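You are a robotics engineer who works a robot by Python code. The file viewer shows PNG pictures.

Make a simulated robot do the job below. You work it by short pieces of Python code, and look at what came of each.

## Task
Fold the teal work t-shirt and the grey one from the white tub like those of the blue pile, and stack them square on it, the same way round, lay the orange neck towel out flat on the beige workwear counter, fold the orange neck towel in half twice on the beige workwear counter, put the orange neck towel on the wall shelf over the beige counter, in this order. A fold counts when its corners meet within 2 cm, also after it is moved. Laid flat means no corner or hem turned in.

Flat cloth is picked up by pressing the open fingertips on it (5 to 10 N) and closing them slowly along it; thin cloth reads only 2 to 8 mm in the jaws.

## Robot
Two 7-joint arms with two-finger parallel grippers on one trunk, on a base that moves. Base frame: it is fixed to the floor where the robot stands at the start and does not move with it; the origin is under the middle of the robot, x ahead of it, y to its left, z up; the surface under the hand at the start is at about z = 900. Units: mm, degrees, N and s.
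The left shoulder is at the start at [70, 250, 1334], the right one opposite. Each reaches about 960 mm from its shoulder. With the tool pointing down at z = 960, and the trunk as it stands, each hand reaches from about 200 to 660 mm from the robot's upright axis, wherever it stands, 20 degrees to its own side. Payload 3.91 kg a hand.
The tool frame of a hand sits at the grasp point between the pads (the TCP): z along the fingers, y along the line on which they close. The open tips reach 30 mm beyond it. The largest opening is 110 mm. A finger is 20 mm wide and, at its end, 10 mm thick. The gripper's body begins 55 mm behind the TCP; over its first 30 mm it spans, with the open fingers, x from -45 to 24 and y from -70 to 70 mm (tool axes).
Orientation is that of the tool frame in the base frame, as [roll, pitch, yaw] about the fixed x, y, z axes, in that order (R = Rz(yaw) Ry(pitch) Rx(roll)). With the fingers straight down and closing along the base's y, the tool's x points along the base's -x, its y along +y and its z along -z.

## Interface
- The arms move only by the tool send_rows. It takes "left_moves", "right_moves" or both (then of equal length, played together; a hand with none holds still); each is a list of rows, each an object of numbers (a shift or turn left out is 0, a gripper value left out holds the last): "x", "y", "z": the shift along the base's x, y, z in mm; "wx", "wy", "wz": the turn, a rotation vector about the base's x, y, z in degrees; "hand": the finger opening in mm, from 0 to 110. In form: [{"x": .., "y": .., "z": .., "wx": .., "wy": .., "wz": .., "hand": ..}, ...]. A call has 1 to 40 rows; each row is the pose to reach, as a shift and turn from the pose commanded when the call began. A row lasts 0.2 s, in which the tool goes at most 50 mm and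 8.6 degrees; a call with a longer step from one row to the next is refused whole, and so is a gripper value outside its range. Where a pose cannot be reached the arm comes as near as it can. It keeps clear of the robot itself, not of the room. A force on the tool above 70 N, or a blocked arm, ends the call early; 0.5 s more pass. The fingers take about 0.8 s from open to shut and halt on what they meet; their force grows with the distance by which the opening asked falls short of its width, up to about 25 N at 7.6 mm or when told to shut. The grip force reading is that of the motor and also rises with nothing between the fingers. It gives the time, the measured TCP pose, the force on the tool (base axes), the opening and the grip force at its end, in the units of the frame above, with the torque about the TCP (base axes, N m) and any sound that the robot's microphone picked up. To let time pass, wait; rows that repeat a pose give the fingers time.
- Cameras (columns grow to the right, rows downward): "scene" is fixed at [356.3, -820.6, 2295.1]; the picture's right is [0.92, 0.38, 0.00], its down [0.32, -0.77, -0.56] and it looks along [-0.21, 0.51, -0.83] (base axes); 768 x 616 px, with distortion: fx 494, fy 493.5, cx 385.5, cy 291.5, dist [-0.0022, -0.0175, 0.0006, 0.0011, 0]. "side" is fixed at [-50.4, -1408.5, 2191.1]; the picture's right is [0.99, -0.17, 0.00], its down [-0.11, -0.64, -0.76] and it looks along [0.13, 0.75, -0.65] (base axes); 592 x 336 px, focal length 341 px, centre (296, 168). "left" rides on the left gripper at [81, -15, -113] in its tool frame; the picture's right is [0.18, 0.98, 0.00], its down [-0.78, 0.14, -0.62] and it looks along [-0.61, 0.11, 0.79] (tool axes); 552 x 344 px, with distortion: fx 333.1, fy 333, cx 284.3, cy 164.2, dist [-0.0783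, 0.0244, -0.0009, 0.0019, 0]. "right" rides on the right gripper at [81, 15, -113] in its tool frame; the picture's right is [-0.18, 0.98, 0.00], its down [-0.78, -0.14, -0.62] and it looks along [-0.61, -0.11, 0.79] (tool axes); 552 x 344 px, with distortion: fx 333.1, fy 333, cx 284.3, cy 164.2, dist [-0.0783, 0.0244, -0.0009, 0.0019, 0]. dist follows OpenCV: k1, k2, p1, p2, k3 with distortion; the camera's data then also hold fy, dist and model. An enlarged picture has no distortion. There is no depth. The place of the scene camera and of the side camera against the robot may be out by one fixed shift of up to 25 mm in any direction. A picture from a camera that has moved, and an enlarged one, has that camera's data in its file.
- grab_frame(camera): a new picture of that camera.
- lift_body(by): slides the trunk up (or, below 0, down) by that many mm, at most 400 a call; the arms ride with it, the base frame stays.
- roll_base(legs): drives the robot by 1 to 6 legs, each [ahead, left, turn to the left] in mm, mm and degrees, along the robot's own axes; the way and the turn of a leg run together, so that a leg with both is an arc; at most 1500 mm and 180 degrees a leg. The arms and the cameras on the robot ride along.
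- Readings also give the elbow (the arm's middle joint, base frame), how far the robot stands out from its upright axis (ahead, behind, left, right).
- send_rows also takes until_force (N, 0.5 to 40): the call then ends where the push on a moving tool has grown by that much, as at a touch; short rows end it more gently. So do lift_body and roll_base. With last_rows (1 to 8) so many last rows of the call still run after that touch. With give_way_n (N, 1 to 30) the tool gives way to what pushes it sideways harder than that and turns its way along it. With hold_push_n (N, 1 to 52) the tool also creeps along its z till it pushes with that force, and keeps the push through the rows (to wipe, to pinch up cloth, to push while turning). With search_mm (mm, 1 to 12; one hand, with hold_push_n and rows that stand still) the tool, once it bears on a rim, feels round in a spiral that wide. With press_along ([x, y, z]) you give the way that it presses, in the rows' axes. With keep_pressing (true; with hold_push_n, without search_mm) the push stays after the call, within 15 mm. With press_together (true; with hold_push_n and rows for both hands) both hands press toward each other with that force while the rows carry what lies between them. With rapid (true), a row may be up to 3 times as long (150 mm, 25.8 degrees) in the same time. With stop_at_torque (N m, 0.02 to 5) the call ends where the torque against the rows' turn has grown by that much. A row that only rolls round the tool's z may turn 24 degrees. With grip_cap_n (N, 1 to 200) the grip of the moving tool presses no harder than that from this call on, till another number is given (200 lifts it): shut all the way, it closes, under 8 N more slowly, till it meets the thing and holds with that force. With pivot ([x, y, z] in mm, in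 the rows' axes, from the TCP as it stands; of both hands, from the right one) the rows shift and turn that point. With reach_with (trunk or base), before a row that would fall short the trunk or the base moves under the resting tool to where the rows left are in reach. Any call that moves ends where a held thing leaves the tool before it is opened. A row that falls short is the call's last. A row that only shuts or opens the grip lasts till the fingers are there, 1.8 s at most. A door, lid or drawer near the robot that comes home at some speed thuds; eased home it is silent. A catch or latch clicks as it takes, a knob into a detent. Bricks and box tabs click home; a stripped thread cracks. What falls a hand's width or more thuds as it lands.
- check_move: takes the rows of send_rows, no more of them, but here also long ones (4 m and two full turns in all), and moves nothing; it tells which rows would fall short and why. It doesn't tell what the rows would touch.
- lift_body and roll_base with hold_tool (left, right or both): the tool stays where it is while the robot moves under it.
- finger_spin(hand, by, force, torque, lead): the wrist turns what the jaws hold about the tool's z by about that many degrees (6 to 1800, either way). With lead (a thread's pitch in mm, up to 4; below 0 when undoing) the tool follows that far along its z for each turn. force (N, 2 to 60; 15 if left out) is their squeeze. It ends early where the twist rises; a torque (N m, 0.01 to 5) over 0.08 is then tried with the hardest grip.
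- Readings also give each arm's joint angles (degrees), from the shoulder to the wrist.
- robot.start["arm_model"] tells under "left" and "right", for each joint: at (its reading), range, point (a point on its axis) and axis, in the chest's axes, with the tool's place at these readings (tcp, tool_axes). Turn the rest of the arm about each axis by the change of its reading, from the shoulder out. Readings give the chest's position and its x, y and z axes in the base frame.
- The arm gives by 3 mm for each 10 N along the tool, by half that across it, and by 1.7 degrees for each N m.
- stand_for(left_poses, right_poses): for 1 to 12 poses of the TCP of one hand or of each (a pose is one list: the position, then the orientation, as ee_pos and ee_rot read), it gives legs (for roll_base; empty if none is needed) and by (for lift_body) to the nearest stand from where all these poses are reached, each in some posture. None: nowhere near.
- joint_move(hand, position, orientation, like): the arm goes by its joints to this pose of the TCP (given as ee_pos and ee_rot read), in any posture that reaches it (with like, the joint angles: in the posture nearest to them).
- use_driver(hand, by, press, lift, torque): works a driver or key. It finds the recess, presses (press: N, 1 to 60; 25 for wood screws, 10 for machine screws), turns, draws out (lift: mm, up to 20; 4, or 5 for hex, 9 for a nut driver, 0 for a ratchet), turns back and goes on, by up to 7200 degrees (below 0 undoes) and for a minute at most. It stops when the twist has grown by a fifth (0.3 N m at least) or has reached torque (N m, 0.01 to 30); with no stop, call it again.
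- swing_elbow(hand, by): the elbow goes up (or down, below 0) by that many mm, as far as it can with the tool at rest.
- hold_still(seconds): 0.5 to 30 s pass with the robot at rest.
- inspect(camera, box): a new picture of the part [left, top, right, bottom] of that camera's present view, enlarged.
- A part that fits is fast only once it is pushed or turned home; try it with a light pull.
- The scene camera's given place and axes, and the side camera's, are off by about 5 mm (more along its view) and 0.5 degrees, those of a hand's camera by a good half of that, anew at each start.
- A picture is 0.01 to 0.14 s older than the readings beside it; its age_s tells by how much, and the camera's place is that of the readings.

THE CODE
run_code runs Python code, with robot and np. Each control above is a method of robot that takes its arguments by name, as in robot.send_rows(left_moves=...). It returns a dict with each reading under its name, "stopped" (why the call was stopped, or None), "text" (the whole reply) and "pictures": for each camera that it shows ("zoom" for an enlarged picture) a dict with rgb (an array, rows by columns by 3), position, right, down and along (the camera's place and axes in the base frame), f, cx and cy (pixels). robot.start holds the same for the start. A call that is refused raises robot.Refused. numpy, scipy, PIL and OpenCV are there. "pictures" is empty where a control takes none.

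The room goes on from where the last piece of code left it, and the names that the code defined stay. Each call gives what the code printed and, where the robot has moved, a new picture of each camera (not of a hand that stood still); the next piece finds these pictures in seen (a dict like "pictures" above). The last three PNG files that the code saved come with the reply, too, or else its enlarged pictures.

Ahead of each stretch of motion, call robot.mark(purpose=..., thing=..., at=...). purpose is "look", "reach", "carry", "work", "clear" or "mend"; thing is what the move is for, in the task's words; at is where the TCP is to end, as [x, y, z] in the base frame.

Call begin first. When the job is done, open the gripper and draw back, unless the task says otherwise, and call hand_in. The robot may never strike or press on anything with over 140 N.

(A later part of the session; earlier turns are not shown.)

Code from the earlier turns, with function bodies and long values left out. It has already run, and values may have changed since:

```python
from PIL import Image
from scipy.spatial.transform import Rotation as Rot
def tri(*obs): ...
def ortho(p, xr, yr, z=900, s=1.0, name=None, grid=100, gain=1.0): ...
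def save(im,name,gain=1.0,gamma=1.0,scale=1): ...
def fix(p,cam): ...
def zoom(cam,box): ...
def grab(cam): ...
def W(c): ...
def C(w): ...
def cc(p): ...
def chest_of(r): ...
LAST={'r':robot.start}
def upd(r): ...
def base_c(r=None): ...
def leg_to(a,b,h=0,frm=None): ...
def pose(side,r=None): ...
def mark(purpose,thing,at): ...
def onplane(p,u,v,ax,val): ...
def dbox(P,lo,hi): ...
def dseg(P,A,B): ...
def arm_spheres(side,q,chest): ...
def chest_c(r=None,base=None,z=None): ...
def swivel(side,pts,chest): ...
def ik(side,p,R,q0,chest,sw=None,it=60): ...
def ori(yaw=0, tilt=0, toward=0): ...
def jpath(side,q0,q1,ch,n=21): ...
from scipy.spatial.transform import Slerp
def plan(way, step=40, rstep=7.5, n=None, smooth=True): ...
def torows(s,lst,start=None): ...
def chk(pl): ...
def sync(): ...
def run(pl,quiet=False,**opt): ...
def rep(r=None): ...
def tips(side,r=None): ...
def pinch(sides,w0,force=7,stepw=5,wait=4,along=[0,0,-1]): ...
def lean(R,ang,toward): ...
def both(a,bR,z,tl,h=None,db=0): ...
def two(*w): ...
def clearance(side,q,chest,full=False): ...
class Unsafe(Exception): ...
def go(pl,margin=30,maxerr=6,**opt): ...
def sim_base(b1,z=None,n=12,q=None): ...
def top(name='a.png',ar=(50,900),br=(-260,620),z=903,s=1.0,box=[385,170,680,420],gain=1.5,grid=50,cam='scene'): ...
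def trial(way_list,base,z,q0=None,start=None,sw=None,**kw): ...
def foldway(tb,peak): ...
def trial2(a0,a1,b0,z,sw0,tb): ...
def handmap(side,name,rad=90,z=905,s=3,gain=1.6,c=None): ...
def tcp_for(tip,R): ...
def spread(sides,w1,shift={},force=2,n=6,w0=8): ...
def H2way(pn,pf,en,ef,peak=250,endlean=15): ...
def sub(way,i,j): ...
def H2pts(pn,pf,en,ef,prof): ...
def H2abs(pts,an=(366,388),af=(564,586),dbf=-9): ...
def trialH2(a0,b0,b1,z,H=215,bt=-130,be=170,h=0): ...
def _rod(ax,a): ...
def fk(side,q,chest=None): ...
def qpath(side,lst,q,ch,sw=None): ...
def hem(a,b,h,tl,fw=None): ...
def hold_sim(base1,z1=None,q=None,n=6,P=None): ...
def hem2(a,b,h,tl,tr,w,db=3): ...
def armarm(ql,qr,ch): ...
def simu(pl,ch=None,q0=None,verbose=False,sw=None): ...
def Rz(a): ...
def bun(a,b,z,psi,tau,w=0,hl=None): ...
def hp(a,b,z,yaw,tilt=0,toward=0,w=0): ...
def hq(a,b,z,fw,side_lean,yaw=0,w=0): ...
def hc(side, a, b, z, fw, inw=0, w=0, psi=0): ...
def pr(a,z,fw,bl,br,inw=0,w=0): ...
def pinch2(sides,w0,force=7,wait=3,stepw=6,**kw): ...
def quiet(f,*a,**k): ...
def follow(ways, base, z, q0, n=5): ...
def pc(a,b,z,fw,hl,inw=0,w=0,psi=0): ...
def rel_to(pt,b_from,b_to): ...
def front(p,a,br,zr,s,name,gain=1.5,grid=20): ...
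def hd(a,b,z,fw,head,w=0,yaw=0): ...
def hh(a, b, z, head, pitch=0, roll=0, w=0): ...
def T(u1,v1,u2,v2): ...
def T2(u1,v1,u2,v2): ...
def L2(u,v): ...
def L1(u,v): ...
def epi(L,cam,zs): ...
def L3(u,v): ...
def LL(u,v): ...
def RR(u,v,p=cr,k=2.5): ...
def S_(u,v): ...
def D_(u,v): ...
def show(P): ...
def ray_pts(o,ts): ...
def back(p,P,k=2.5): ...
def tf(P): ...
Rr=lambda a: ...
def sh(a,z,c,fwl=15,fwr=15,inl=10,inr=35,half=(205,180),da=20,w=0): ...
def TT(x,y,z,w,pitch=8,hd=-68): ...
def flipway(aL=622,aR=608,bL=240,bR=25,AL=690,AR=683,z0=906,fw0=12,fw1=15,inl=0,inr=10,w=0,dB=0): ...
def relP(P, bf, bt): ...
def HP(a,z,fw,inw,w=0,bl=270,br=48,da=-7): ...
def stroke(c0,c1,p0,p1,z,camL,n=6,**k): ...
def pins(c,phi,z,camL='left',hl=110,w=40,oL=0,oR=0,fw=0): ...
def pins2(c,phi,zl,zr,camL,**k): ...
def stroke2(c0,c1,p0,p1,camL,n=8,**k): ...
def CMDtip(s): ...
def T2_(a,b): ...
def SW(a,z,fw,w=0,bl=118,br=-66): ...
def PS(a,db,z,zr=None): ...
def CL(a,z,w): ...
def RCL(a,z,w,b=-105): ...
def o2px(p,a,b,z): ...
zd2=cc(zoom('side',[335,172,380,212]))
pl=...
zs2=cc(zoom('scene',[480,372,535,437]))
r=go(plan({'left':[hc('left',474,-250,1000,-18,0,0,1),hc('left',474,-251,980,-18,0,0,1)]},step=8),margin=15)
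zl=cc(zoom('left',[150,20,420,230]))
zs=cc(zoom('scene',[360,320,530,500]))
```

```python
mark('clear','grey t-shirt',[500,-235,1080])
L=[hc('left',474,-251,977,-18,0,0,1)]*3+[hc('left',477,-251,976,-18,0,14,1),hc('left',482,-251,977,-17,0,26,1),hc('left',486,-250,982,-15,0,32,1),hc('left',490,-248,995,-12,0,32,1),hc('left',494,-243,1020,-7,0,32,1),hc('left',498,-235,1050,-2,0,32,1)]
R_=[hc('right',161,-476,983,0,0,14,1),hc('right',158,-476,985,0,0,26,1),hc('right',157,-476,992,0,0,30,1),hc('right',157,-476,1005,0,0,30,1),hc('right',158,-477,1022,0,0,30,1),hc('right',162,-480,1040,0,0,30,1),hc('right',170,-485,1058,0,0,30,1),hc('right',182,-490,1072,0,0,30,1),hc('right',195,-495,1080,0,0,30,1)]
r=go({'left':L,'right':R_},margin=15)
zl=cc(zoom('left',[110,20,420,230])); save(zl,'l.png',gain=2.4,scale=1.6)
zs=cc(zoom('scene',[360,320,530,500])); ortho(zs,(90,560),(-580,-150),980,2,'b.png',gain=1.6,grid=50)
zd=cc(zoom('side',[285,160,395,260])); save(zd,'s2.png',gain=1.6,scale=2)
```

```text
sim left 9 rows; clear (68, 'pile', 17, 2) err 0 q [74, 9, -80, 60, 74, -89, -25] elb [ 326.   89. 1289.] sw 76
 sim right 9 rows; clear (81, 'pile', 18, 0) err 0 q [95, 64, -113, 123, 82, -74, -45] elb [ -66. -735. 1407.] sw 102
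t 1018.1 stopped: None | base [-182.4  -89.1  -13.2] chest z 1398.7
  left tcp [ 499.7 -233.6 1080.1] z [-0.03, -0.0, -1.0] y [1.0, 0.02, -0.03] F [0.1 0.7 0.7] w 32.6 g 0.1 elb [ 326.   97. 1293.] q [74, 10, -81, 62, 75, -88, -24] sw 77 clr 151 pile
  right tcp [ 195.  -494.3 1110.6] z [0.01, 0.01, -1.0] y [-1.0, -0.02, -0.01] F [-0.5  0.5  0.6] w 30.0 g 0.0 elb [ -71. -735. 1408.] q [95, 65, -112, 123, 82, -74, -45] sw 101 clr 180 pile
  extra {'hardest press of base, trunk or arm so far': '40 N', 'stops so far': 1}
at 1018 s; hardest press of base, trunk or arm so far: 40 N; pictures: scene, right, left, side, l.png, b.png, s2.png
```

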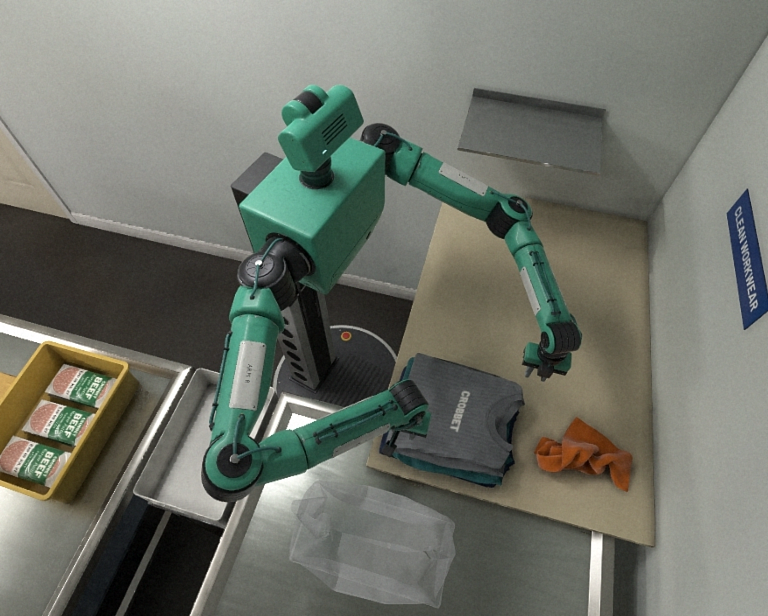

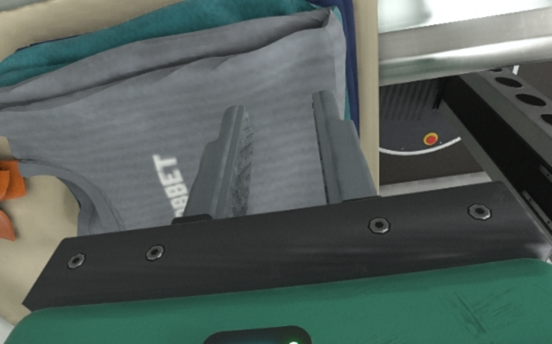

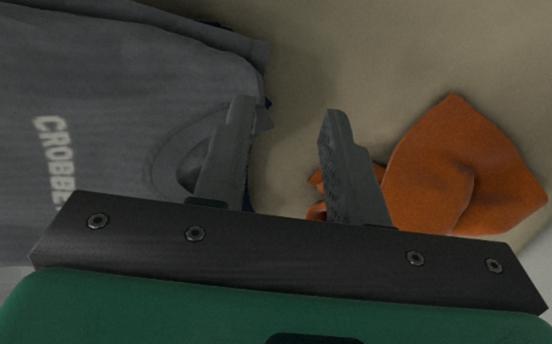

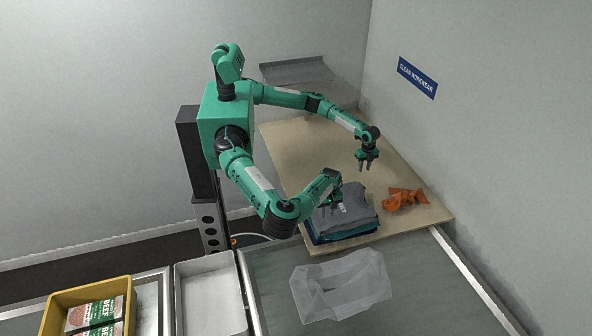

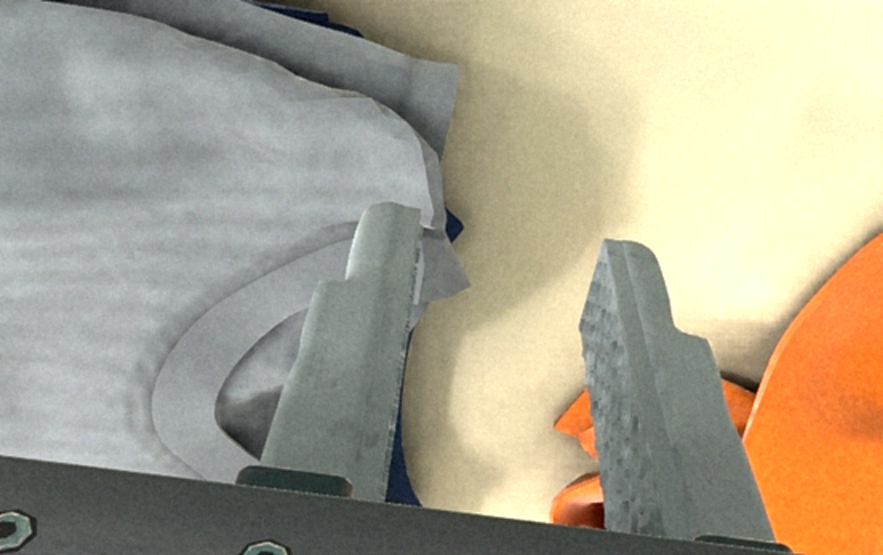

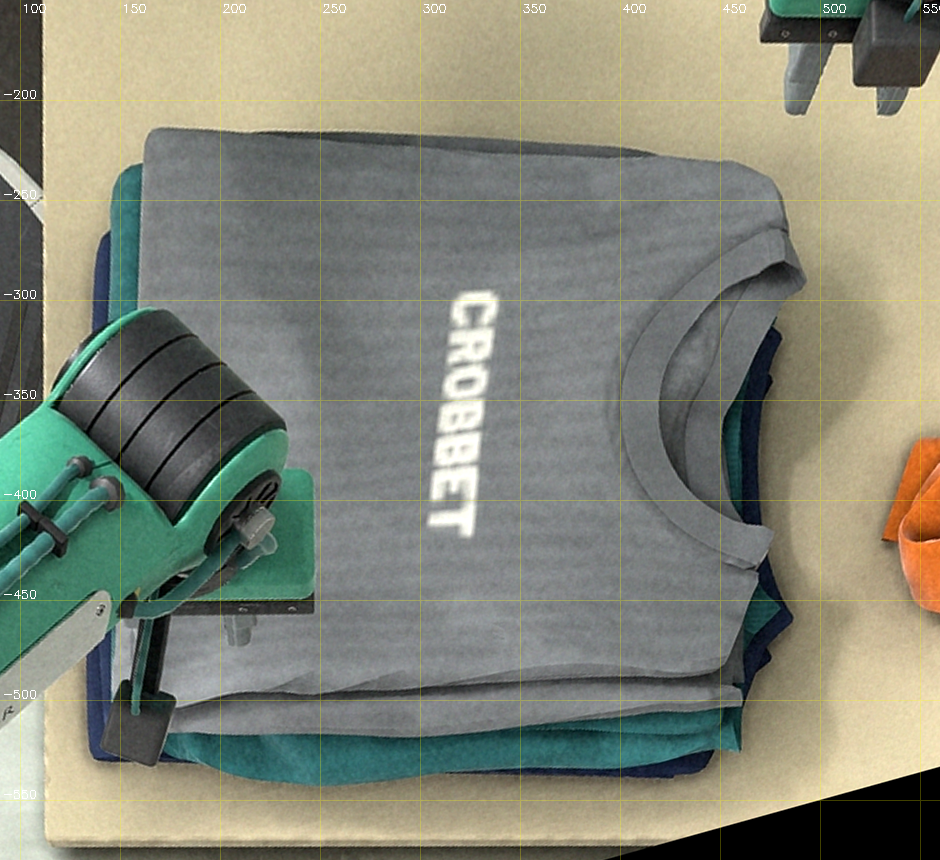

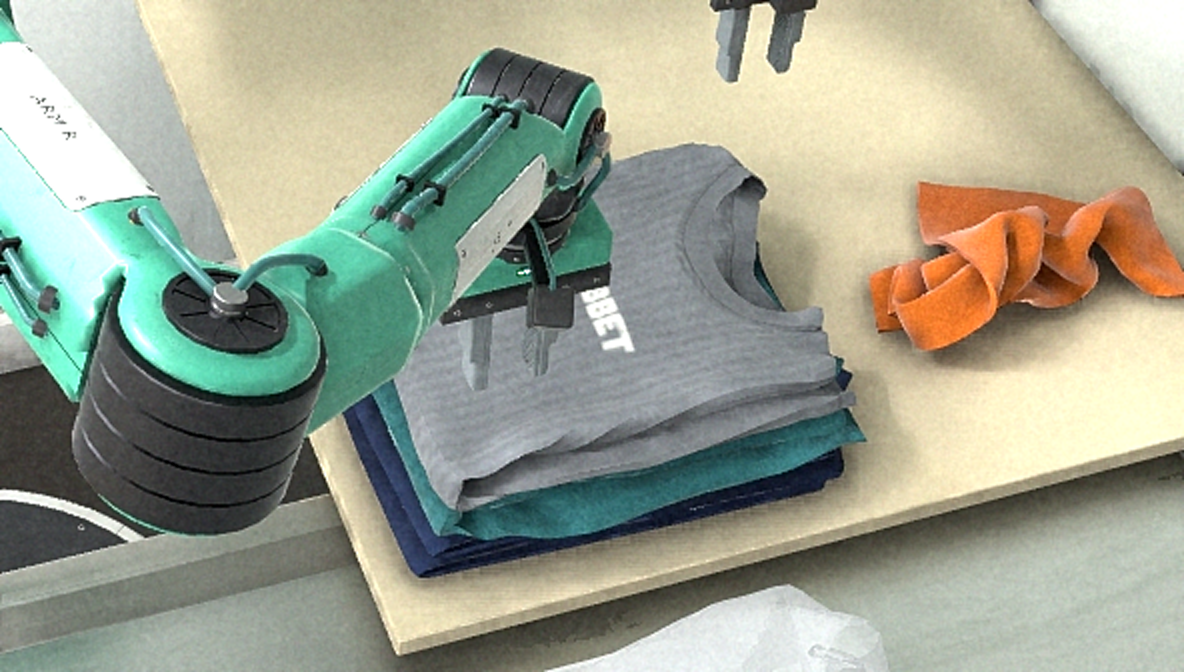

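```python
ts=cc(zoom('scene',[525,405,645,501])); save(ts,'t1.png',gain=1.5,scale=1.5)
td=cc(zoom('side',[375,178,435,218])); save(td,'t2.png',gain=1.4,scale=2)
tl=cc(zoom('left',[300,70,552,250])); save(tl,'t3.png',gain=2.0,scale=1.8)
```

```text
at 1018 s; hardest press of base, trunk or arm so far: 40 N; pictures: t1.png, t2.png, t3.png
```

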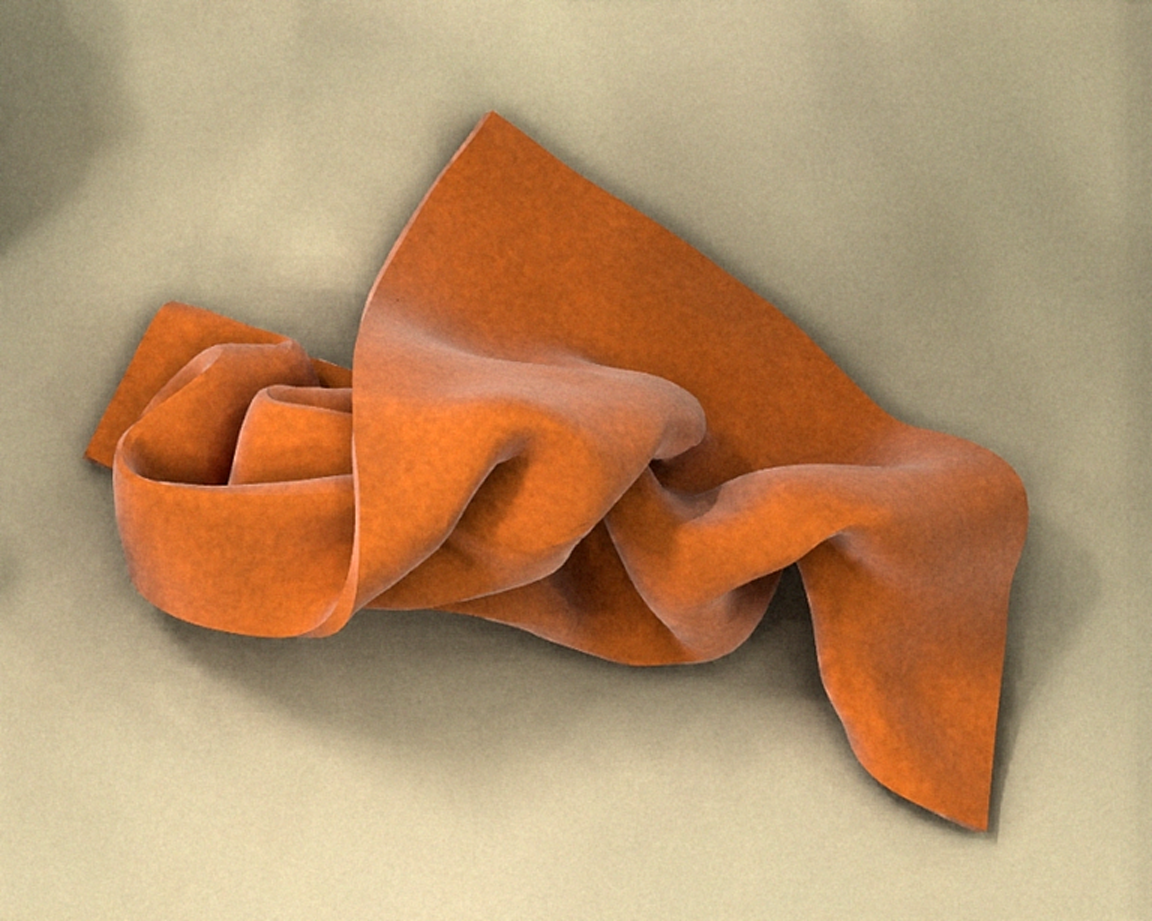

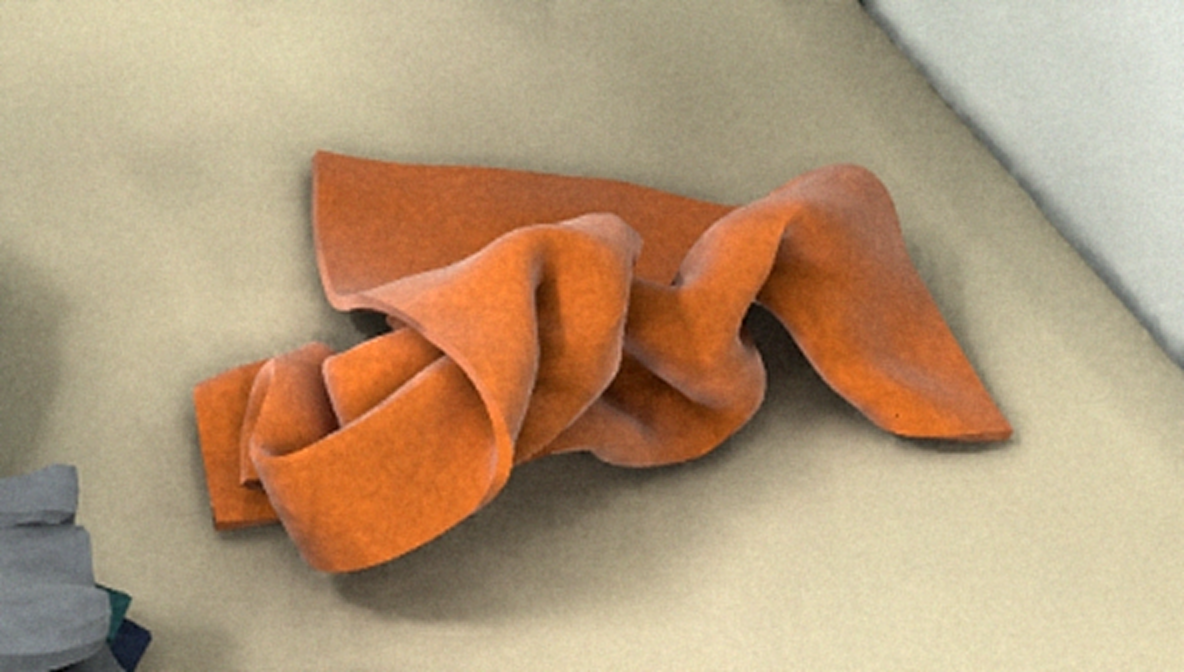

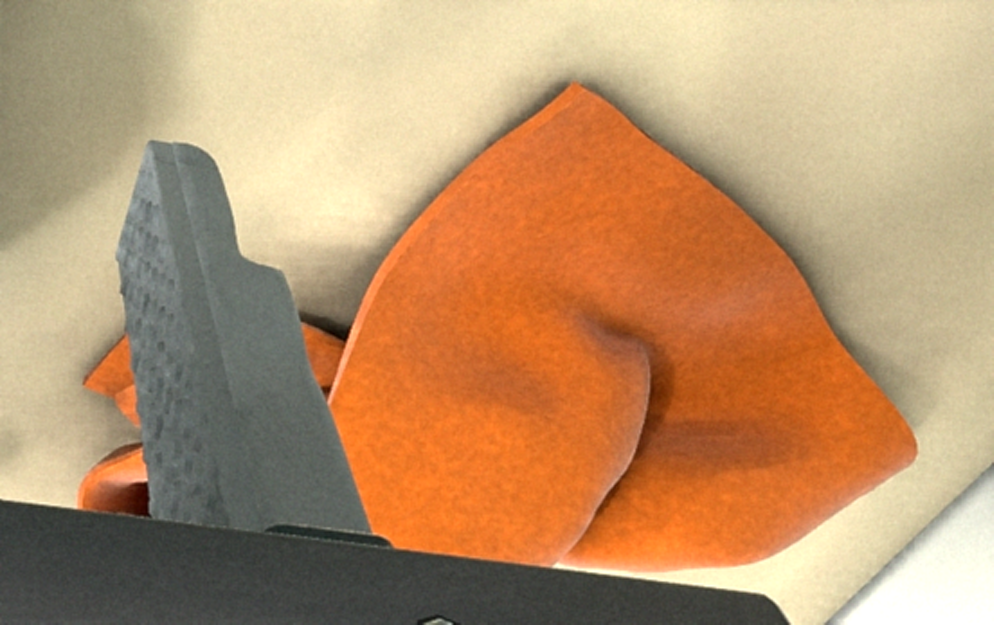

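```python
A_=tri((ts,492/1.5,111/1.5),(td,318/2,151/2),(tl,577/1.8,82/1.8)); print('A',A_)
B_=tri((ts,988/1.5,830/1.5),(td,1012/2,437/2)); print('B',B_)
print('C',tri((ts,86/1.5,457/1.5),(td,217/2,527/2),(tl,83/1.8,383/1.8)))
print('C2',tri((ts,168/1.5,303/1.5),(td,196/2,387/2)))
def match_curve(p1,c1,p2,c2,s1,s2):
    # for each point of polyline c1 find best match on dense polyline c2
    c2=np.array(c2,float); d=np.r_[0,np.cumsum(np.linalg.norm(np.diff(c2,axis=0),axis=1))]; t=np.linspace(0,d[-1],300)
    D=np.stack([np.interp(t,d,c2[:,0]),np.interp(t,d,c2[:,1])],-1); out=[]
    for u,v in c1:
        best=min((tri((p1,u/s1,v/s1),(p2,x/s2,y/s2)) for x,y in D),key=lambda r:r[1][0]); out.append(best[0])
    return np.array(out)
e1=match_curve(ts,[(570,165),(680,240),(780,310),(890,415)],tl,[(577,82),(640,135),(740,205),(795,265),(840,345),(918,440)],1.5,1.8)
print(np.round(e1))
print('arch',tri((ts,1020/1.5,490/1.5),(td,868/2,170/2),(tl,917/1.8,445/1.8)))
print('side edge',np.round(match_curve(ts,[(430,195),(370,300),(354,400),(355,500)],tl,[(577,82),(480,155),(390,255),(350,335),(330,405)],1.5,1.8)))
print('B side',tri((ts,870/1.5,775/1.5),(td,895/2,435/2)),tri((ts,800/1.5,565/1.5),(td,760/2,303/2)))
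ortho(ts,(520,870),(-480,-200),905,3,'b.png',gain=1.5,grid=20)
```

```text
A (array([ 658.6, -255.2,  905. ]), [2.4510169210935873, 2.017224190400832, 0.8362534615388758])
B (array([ 806.3, -429.9,  900.7]), [1.926601573460667, 1.9266015734604918])
C (array([ 550.8, -393.6,  902.3]), [2.8873937848502416, 1.2715020804024153, 2.142284252948138])
C2 (array([ 566.7, -344.5,  910.3]), [2.0627867531457076, 2.06278675314603])
[[ 681. -265.  902.]
 [ 715. -278.  899.]
 [ 745. -291.  898.]
 [ 779. -313.  894.]]
arch (array([ 805.7, -338.1,  930.9]), [4.216185112450433, 1.464602636118746, 3.247450739210438])
side edge [[ 638. -289.  910.]
 [ 612. -343.  954.]
 [ 620. -363.  929.]
 [ 631. -383.  905.]]
B side (array([ 770.6, -423.3,  904.8]), [0.5239954749367932, 0.5239954749366345]) (array([ 742.7, -378.5,  928.5]), [0.9322955592382444, 0.932295559238285])
at 1018 s; hardest press of base, trunk or arm so far: 40 N; pictures: b.png
```

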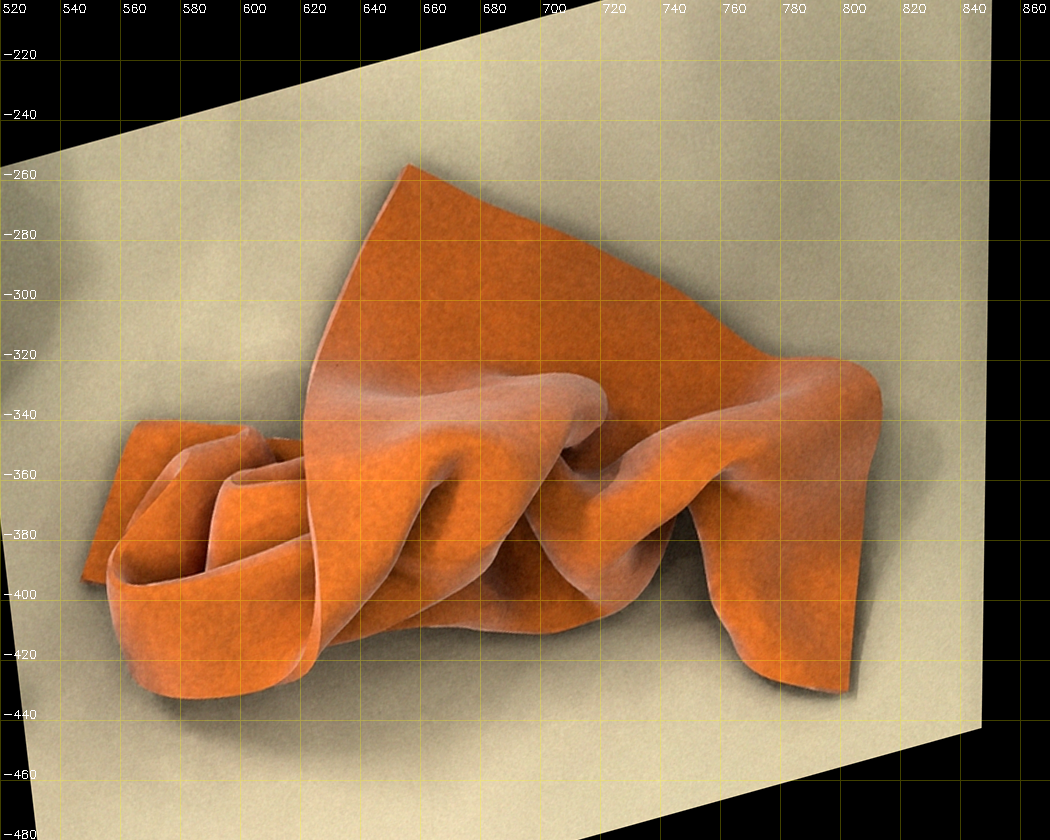

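```python
PILE_TOP=1000
qL0=np.array(LAST['r']['left_joint angles'],float); qR0=np.array(LAST['r']['right_joint angles'],float)
def ikpath(s,Ps,q,ch,n=8):
    p0,R0=fk(s,q,ch)[:2]
    for P in Ps:
        sl=Slerp([0,1],Rot.from_matrix([R0,P[1]]))
        for t in np.linspace(0,1,n+1)[1:]:
            q,e1,e2=ik(s,p0+(P[0]-p0)*t,sl(t).as_matrix(),q,ch,it=20)
        p0,R0=P[0],P[1]
    return q,e1,e2
for a0 in (-70,-30):
  for h in (-13,-24):
    for zc in (1300,1360):
        ch=chest_c(base=[a0,-88,h],z=zc)
        ql,e1,e2=ikpath('left',[hp(672,-275,1000,-27,10,-27),hp(672,-275,903,-27,10,-27)],qL0,ch)
        s='%d %d %d L err %.0f q4 %d clr %s'%(a0,h,zc,e1,ql[3],sorted(clearance('left',ql,ch,True).items(),key=lambda t:t[1])[1:2])
        for fw in (22,32):
            qr,e1,e2=ikpath('right',[hq(760,-418,1050,fw,0),hq(794,-418,905,fw,0)],qR0,ch)
            c=clearance('right',qr,ch,True)
            s+=' | fw%d err %.0f q4 %d pile %d wall %d aa %d'%(fw,e1,qr[3],c['pile'][0],c['fwall'][0],armarm(ql,qr,ch)[0])
        print(s)
```

```text
-70 -13 1300 L err 0 q4 43 clr [('counter', (67, 18))] | fw22 err 29 q4 3 pile 102 wall 85 aa 33 | fw32 err 0 q4 14 pile 95 wall 82 aa 36
-70 -13 1360 L err 0 q4 34 clr [('counter', (67, 18))] | fw22 err 52 q4 15 pile 79 wall 108 aa 26 | fw32 err 25 q4 15 pile 91 wall 105 aa 35
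-70 -24 1300 L err 0 q4 61 clr [('counter', (67, 18))] | fw22 err 78 q4 16 pile 51 wall 137 aa 7 | fw32 err 60 q4 15 pile 58 wall 137 aa 14
-70 -24 1360 L err 0 q4 55 clr [('counter', (67, 18))] | fw22 err 105 q4 14 pile 28 wall 159 aa -3 | fw32 err 83 q4 3 pile 36 wall 158 aa 5
-30 -13 1300 L err 0 q4 56 clr [('counter', (67, 18))] | fw22 err 0 q4 26 pile 122 wall 57 aa 34 | fw32 err 0 q4 43 pile 103 wall 82 aa 36
-30 -13 1360 L err 0 q4 49 clr [('counter', (67, 18))] | fw22 err 31 q4 3 pile 125 wall 61 aa 12 | fw32 err 0 q4 32 pile 112 wall 82 aa 36
-30 -24 1300 L err 0 q4 70 clr [('counter', (67, 18))] | fw22 err 42 q4 15 pile 89 wall 98 aa 33 | fw32 err 11 q4 15 pile 91 wall 93 aa 37
-30 -24 1360 L err 0 q4 65 clr [('counter', (67, 18))] | fw22 err 63 q4 15 pile 69 wall 117 aa 18 | fw32 err 37 q4 15 pile 80 wall 116 aa 27
at 1018 s; hardest press of base, trunk or arm so far: 40 N; pictures: none, as the robot has not moved
```

```python
for a0,h,zc in ((-50,-3,1300),(-50,-6,1310),(-35,-4,1320)):
    ch=chest_c(base=[a0,-88,h],z=zc)
    ql,e1,e2=ikpath('left',[hp(672,-275,1000,-27,10,-27),hp(672,-275,903,-27,10,-27)],qL0,ch)
    print(a0,h,zc,'L',np.round(ql),round(e1),clearance('left',ql,ch,True),fk('left',ql,ch)[2][3].round())
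    for fw in (22,28):
        qr,e1,e2=ikpath('right',[hq(760,-418,1050,fw,0),hq(794,-418,905,fw,0)],qR0,ch)
        print('   R',fw,np.round(qr),round(e1),clearance('right',qr,ch,True),armarm(ql,qr,ch))
```

```text
-50 -3 1300 L [ 71. -17. -80.  28.  65. -72.  22.] 0 {'lwall': (375, 0), 'fwall': (150, 17), 'shelf': (146, 0), 'counter': (67, 17), 'pile': (48, 19), 'steel': (119, 18), 'strut': (209, 0)} [ 381.    2. 1183.]
   R 22 [  79.   22. -101.   41.   87.  -51.   19.] 0 {'lwall': (875, 0), 'fwall': (57, 20), 'shelf': (626, 0), 'counter': (65, 17), 'pile': (129, 11), 'steel': (82, 18), 'strut': (688, 0)} (34, 18, 19)
   R 28 [  78.   26. -102.   49.   80.  -45.   27.] 0 {'lwall': (875, 0), 'fwall': (72, 20), 'shelf': (626, 0), 'counter': (62, 17), 'pile': (117, 11), 'steel': (79, 18), 'strut': (688, 0)} (34, 18, 19)
-50 -6 1310 L [ 70. -11. -80.  35.  64. -72.  26.] 0 {'lwall': (380, 0), 'fwall': (150, 17), 'shelf': (144, 0), 'counter': (67, 17), 'pile': (48, 19), 'steel': (119, 18), 'strut': (208, 0)} [ 399.   18. 1182.]
   R 22 [  77.   15. -100.   32.   89.  -51.   14.] 0 {'lwall': (877, 0), 'fwall': (57, 20), 'shelf': (632, 0), 'counter': (65, 18), 'pile': (127, 11), 'steel': (82, 18), 'strut': (694, 0)} (34, 18, 19)
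   R 28 [  77.   20. -100.   42.   82.  -44.   23.] 0 {'lwall': (877, 0), 'fwall': (72, 20), 'shelf': (632, 0), 'counter': (62, 17), 'pile': (116, 11), 'steel': (79, 18), 'strut': (694, 0)} (34, 18, 19)
-35 -4 1320 L [ 69. -13. -81.  35.  63. -72.  27.] 0 {'lwall': (377, 0), 'fwall': (150, 17), 'shelf': (138, 0), 'counter': (67, 17), 'pile': (48, 19), 'steel': (119, 18), 'strut': (204, 0)} [ 403.   21. 1185.]
   R 22 [  77.   23. -102.   43.   85.  -49.   22.] 0 {'lwall': (876, 0), 'fwall': (57, 20), 'shelf': (626, 0), 'counter': (65, 17), 'pile': (131, 19), 'steel': (82, 18), 'strut': (687, 0)} (34, 18, 19)
   R 28 [  77.   26. -102.   50.   78.  -43.   29.] 0 {'lwall': (876, 0), 'fwall': (72, 20), 'shelf': (626, 0), 'counter': (62, 17), 'pile': (120, 19), 'steel': (79, 18), 'strut': (687, 0)} (34, 18, 19)
at 1018 s; hardest press of base, trunk or arm so far: 40 N; pictures: none, as the robot has not moved
```

```python
S3=[-30,-88,-6]; Z3=1310; Bn=base_c(); dz=LAST['r']['chest position'][2]-Z3
HL=hp(668,-255,990+dz,-27,4,-27,46); HR=hq(782,-422,1000+dz,25,0,0,44)
w=two((relP(HL,S3,Bn),relP(HR,S3,Bn)))
pl=plan(w,step=40,rstep=7.5); o=simu(pl)
sim_base(S3,q=o); sim_base(S3,z=Z3,n=2,q=o)
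print({s:clearance(s,o[s],chest_c(base=S3,z=Z3),True) for s in ('left','right')})
print(robot.check_move(**{s+'_moves':torows(s,l) for s,l in pl.items()})['text'][:300])
```

```text
sim left 14 rows; clear (119, 'pile', 18, 0) err 0 q [76, -5, -78, 49, 69, -87, 31] elb [ 306.   -4. 1304.] sw 72
 sim right 14 rows; clear (145, 'pile', 17, 3) err 0 q [86, 28, -101, 60, 81, -55, 30] elb [ 139. -601. 1371.] sw 100
 arm-arm (51, 18, 17, 11)
 sim base {'left': (142, 'fwall', 20, np.float64(1.0)), 'right': (78, 'fwall', 20, np.float64(1.0))}
 sim base {'left': (57, 'pile', 18, np.float64(0.0)), 'right': (72, 'pile', 19, np.float64(0.0))}
{'left': {'lwall': (380, 0), 'fwall': (142, 20), 'shelf': (135, 0), 'counter': (155, 17), 'pile': (125, 19), 'steel': (202, 18), 'strut': (199, 0)}, 'right': {'lwall': (877, 0), 'fwall': (78, 20), 'shelf': (628, 0), 'counter': (160, 17), 'pile': (144, 19), 'steel': (177, 18), 'strut': (689, 0)}}
every row is in reach
at 1018 s; hardest press of base, trunk or arm so far: 40 N; pictures: scene, side
```

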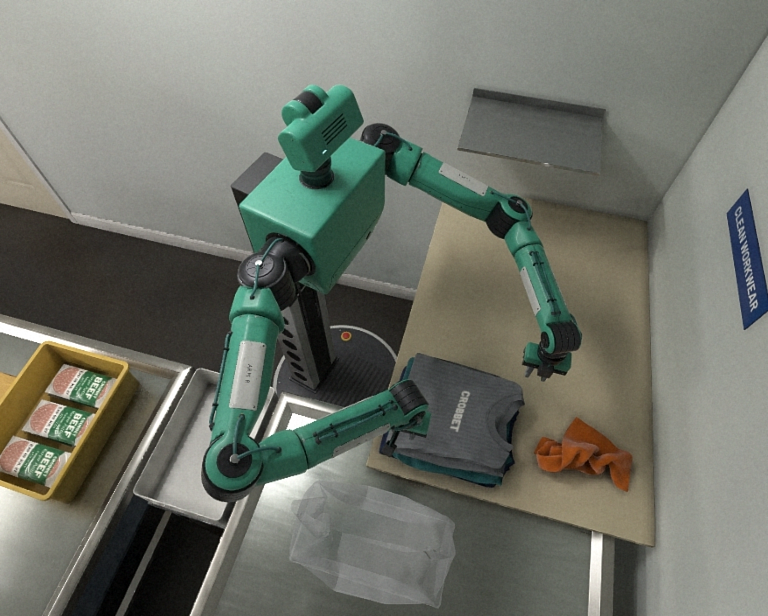

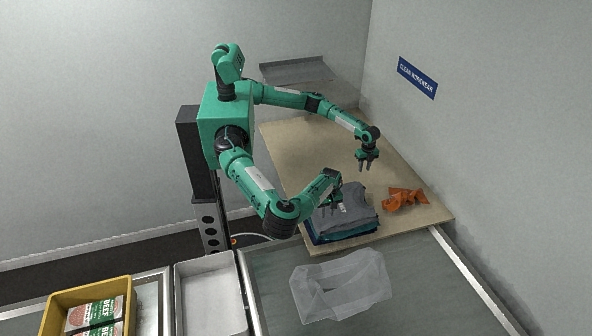

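```python
mark('reach','orange neck towel',[672,-275,935])
r=go(pl,quiet=True)
assert sim_base(S3)>50
r=upd(robot.roll_base(legs=[leg_to(*S3)])); sync(); rep()
assert not r['stopped'] and sim_base(base_c(),z=Z3,n=2)>50
r=upd(robot.lift_body(by=Z3-LAST['r']['chest position'][2])); sync(); rep()
pL=handmap('left','l.png',rad=90,z=904,s=3.5,gain=2.0); pR=handmap('right','r.png',rad=90,z=904,s=3.5,gain=1.5)
```

```text
sim left 14 rows; clear (119, 'pile', 18, 0) err 0 q [76, -5, -78, 49, 69, -87, 31] elb [ 306.   -4. 1304.] sw 72
 sim right 14 rows; clear (145, 'pile', 17, 3) err 0 q [86, 28, -101, 60, 81, -55, 30] elb [ 139. -601. 1371.] sw 100
 arm-arm (51, 18, 17, 11)
 sim base {'left': (147, 'fwall', 20, np.float64(1.0)), 'right': (81, 'fwall', 20, np.float64(1.0))}
t 1023.8 stopped: None | base [-28.  -85.2  -6.3] chest z 1398.2
  left tcp [ 666.6 -255.4 1109.2] z [0.06, -0.03, -1.0] y [0.46, 0.89, -0.0] F [-0.6  0.8  0.7] w 46.2 g 0.1 elb [ 446.   63. 1307.] q [76, -4, -79, 51, 69, -87, 33] sw 73 clr 143 fwall
  right tcp [ 770.1 -422.8 1116. ] z [0.42, 0.0, -0.91] y [0.0, 1.0, 0.0] F [-0.7  0.3  0.5] w 44.0 g 0.0 elb [ 350. -557. 1376.] q [87, 29, -102, 61, 82, -54, 31] sw 101 clr 78 fwall
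  extra {'hardest press of base, trunk or arm so far': '40 N', 'stops so far': 1}
 sim base {'left': (127, 'pile', 19, np.float64(0.0)), 'right': (81, 'fwall', 20, np.float64(0.0))}
t 1025.4 stopped: None | base [-28.1 -85.2  -6.3] chest z 1310.1
  left tcp [ 666.4 -254.9 1022. ] z [0.06, -0.03, -1.0] y [0.46, 0.89, 0.0] F [-0.   0.8  0.7] w 46.2 g 0.0 elb [ 446.   63. 1219.] q [76, -4, -79, 51, 69, -87, 33] sw 73 clr 127 pile
  right tcp [ 769.7 -423.4 1028.4] z [0.42, 0.0, -0.91] y [0.0, 1.0, 0.0] F [-1.1  0.   0.4] w 44.0 g 0.1 elb [ 350. -558. 1288.] q [87, 29, -102, 61, 82, -54, 31] sw 101 clr 79 fwall
  extra {'hardest press of base, trunk or arm so far': '40 N', 'stops so far': 1}
left tips [ 668.3 -255.9  992.1]
right tips [ 782.3 -423.3 1001.2]
at 1025 s; hardest press of base, trunk or arm so far: 40 N; pictures: scene, right, left, side, l.png, r.png
```

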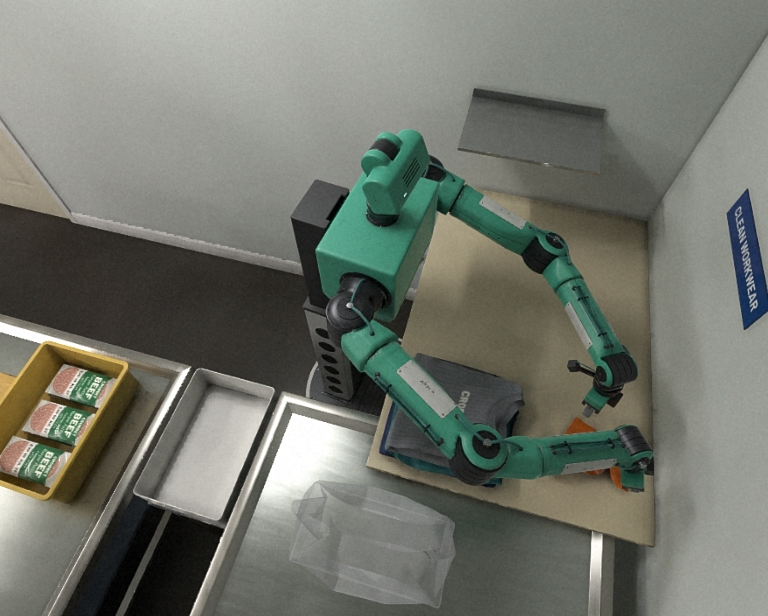

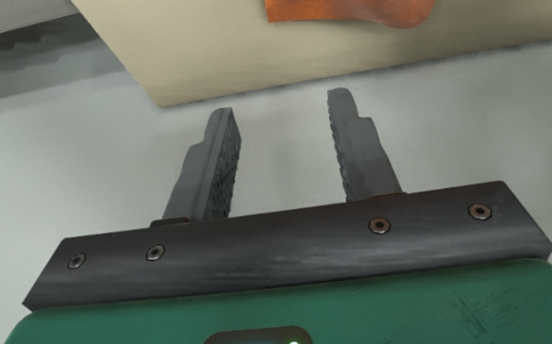

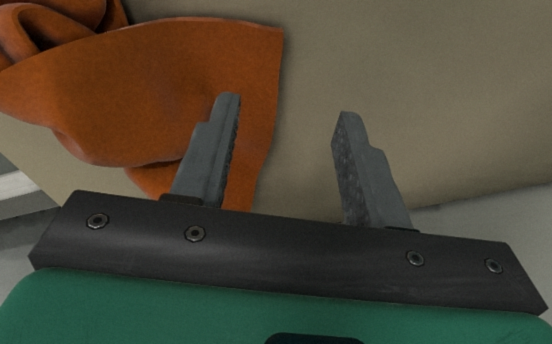

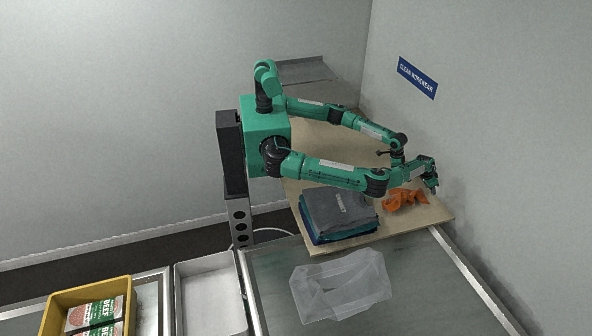

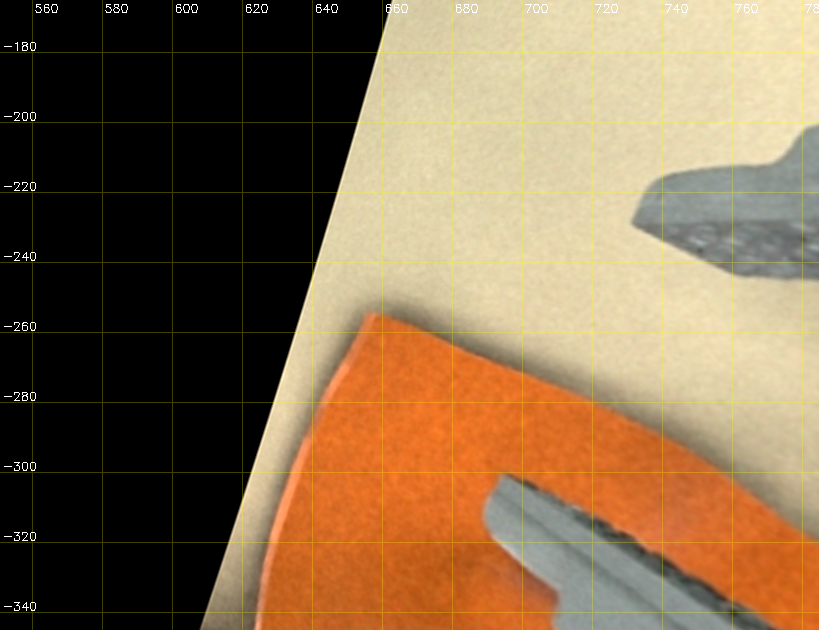

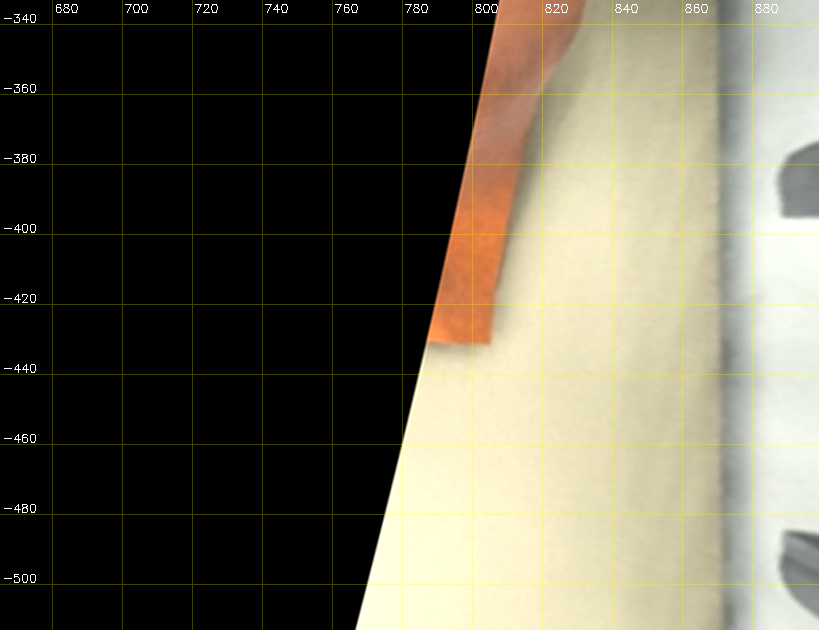

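```python
def PA(z,w=46,a=670,b=-274.5):
    R=lean(ori(-27,3,-27),2.5,-117); return (tcp_for([a,b,z],R),R,w)
def PB(z,w=44,a=797,b=-418): return hq(a,b,z,25,2.5,0,w)
r=go(plan(two((PA(950),PB(958)),(PA(916),PB(922))),step=25),margin=15,quiet=True)
r=go(plan(two((PA(900),PB(906))),step=6),margin=15,until_force=2.5)
print(tips('left'),tips('right'))
pL=grab('left'); pR=grab('right')
Image.fromarray(np.clip(np.hstack([pL['rgb']*1.4,pR['rgb']*1.0]).astype(float)*1.3,0,255).astype(np.uint8)).save('lr.png')
```

```text
sim left 4 rows; clear (75, 'pile', 19, 3) err 0 q [71, -11, -80, 35, 69, -79, 25] elb [ 426.   18. 1189.] sw 71
 sim right 4 rows; clear (61, 'fwall', 20, 2) err 0 q [79, 23, -101, 48, 85, -48, 24] elb [ 365. -524. 1235.] sw 100
 arm-arm (37, 18, 19, 1)
 sim left 3 rows; clear (63, 'counter', 17, 2) err 0 q [70, -12, -79, 33, 67, -78, 24] elb [ 421.   12. 1181.] sw 70
 sim right 3 rows; clear (61, 'fwall', 20, 0) err 0 q [77, 23, -99, 47, 83, -47, 23] elb [ 365. -519. 1222.] sw 99
 arm-arm (36, 18, 19, 0)
t 1028.5 stopped: stopped in row 3 (left hand): the force on the tool changed by as much as was asked; the commanded pose now lies on the row's line, as far along as the tool got | base [-28.2 -85.2  -6.3] chest z 1310.1
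  left tcp [ 669.3 -273.2  934.9] z [0.02, -0.06, -1.0] y [0.45, 0.89, -0.04] F [0.4 0.5 2.1] w 46.2 g 0.1 elb [ 421.   19. 1182.] q [70, -11, -78, 36, 67, -79, 25] sw 69 clr 69 pile
  right tcp [ 784.1 -419.2  937.3] z [0.42, 0.05, -0.9] y [0.0, 1.0, 0.05] F [-0.3  0.5  1. ] w 44.0 g 0.2 elb [ 361. -524. 1230.] q [78, 24, -100, 49, 84, -47, 24] sw 100 clr 65 fwall
  extra {'hardest press of base, trunk or arm so far': '40 N', 'stops so far': 1, 'stopped in row 3 (left hand)': "the force on the tool changed by as much as was asked; the commanded pose now lies on the row's line, as far along as the tool got"}
[ 670. -275.  905.] [ 796.8 -417.9  910.2]
at 1029 s; hardest press of base, trunk or arm so far: 40 N; pictures: scene, right, left, side, lr.png
```

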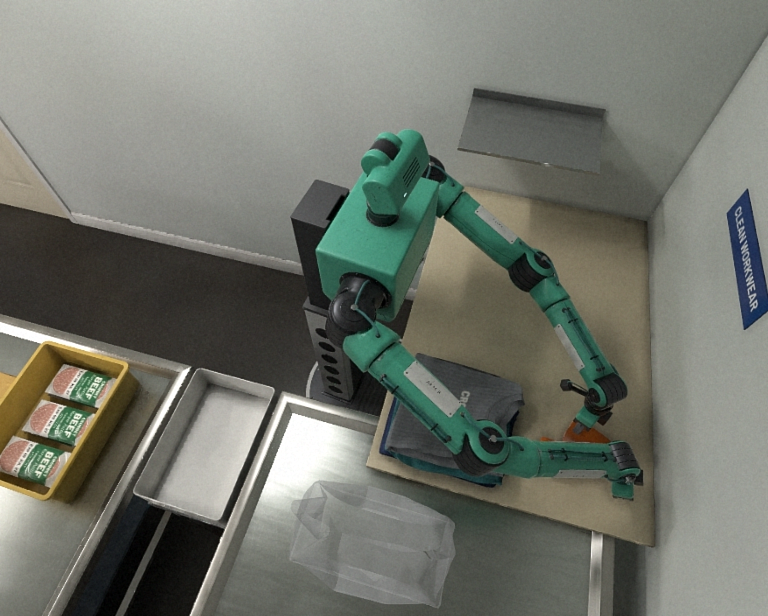

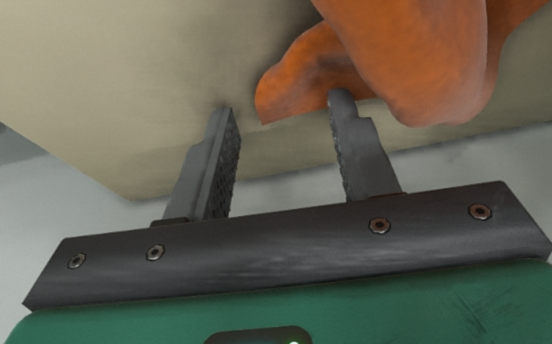

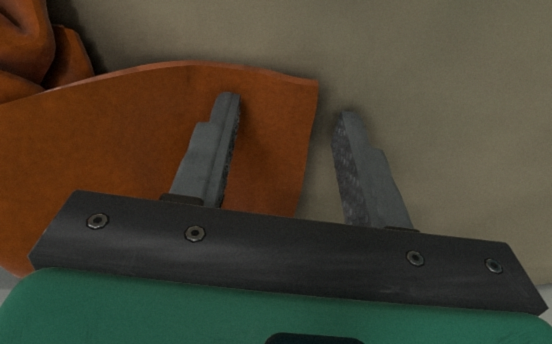

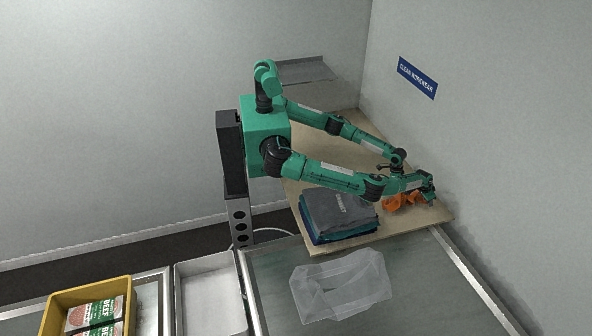

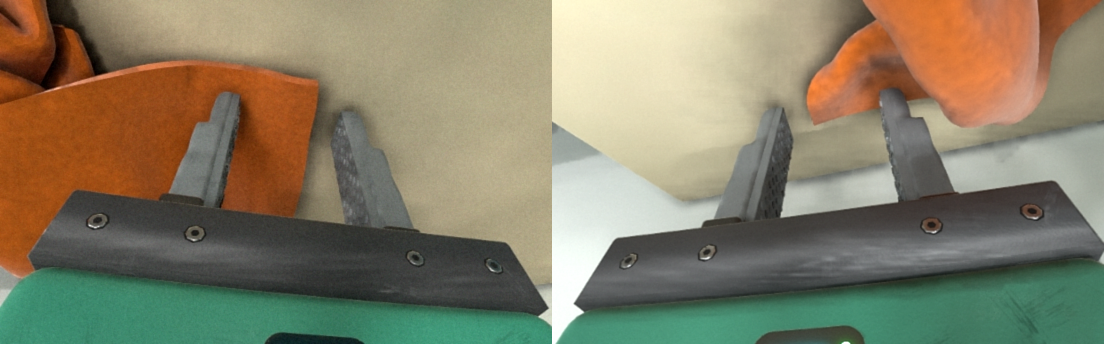

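```python
r=pinch2(['left','right'],44,force=6,wait=4,grip_cap_n=25)
pL=grab('left'); pR=grab('right')
Image.fromarray(np.clip(np.hstack([pL['rgb']*1.4,pR['rgb']*1.0]).astype(float)*1.3,0,255).astype(np.uint8)).save('lr.png')
print(tips('left'),tips('right'))
```

```text
t 1036.5 stopped: None | base [-28.2 -85.2  -6.3] chest z 1310.1
  left tcp [ 669.2 -272.3  934.9] z [0.03, -0.07, -1.0] y [0.45, 0.89, -0.05] F [0.5 0.2 5.6] w 6.3 g 10.6 elb [ 422.   20. 1181.] q [70, -11, -78, 36, 67, -79, 25] sw 69 clr 68 pile
  right tcp [ 784.6 -418.5  936.7] z [0.43, 0.05, -0.9] y [-0.0, 1.0, 0.05] F [-0.7  0.3  6.5] w 8.9 g 21.6 elb [ 361. -523. 1228.] q [78, 23, -100, 48, 83, -47, 24] sw 99 clr 65 fwall
  extra {'left_mean force': [0.07, 0.33, 5.92], 'right_mean force': [-0.97, 0.51, 5.77], 'hardest press of base, trunk or arm so far': '40 N', 'stops so far': 1}
[ 670.  -274.3  905. ] [ 797.4 -417.1  909.6]
at 1037 s; hardest press of base, trunk or arm so far: 40 N; pictures: scene, right, left, side, lr.png
```

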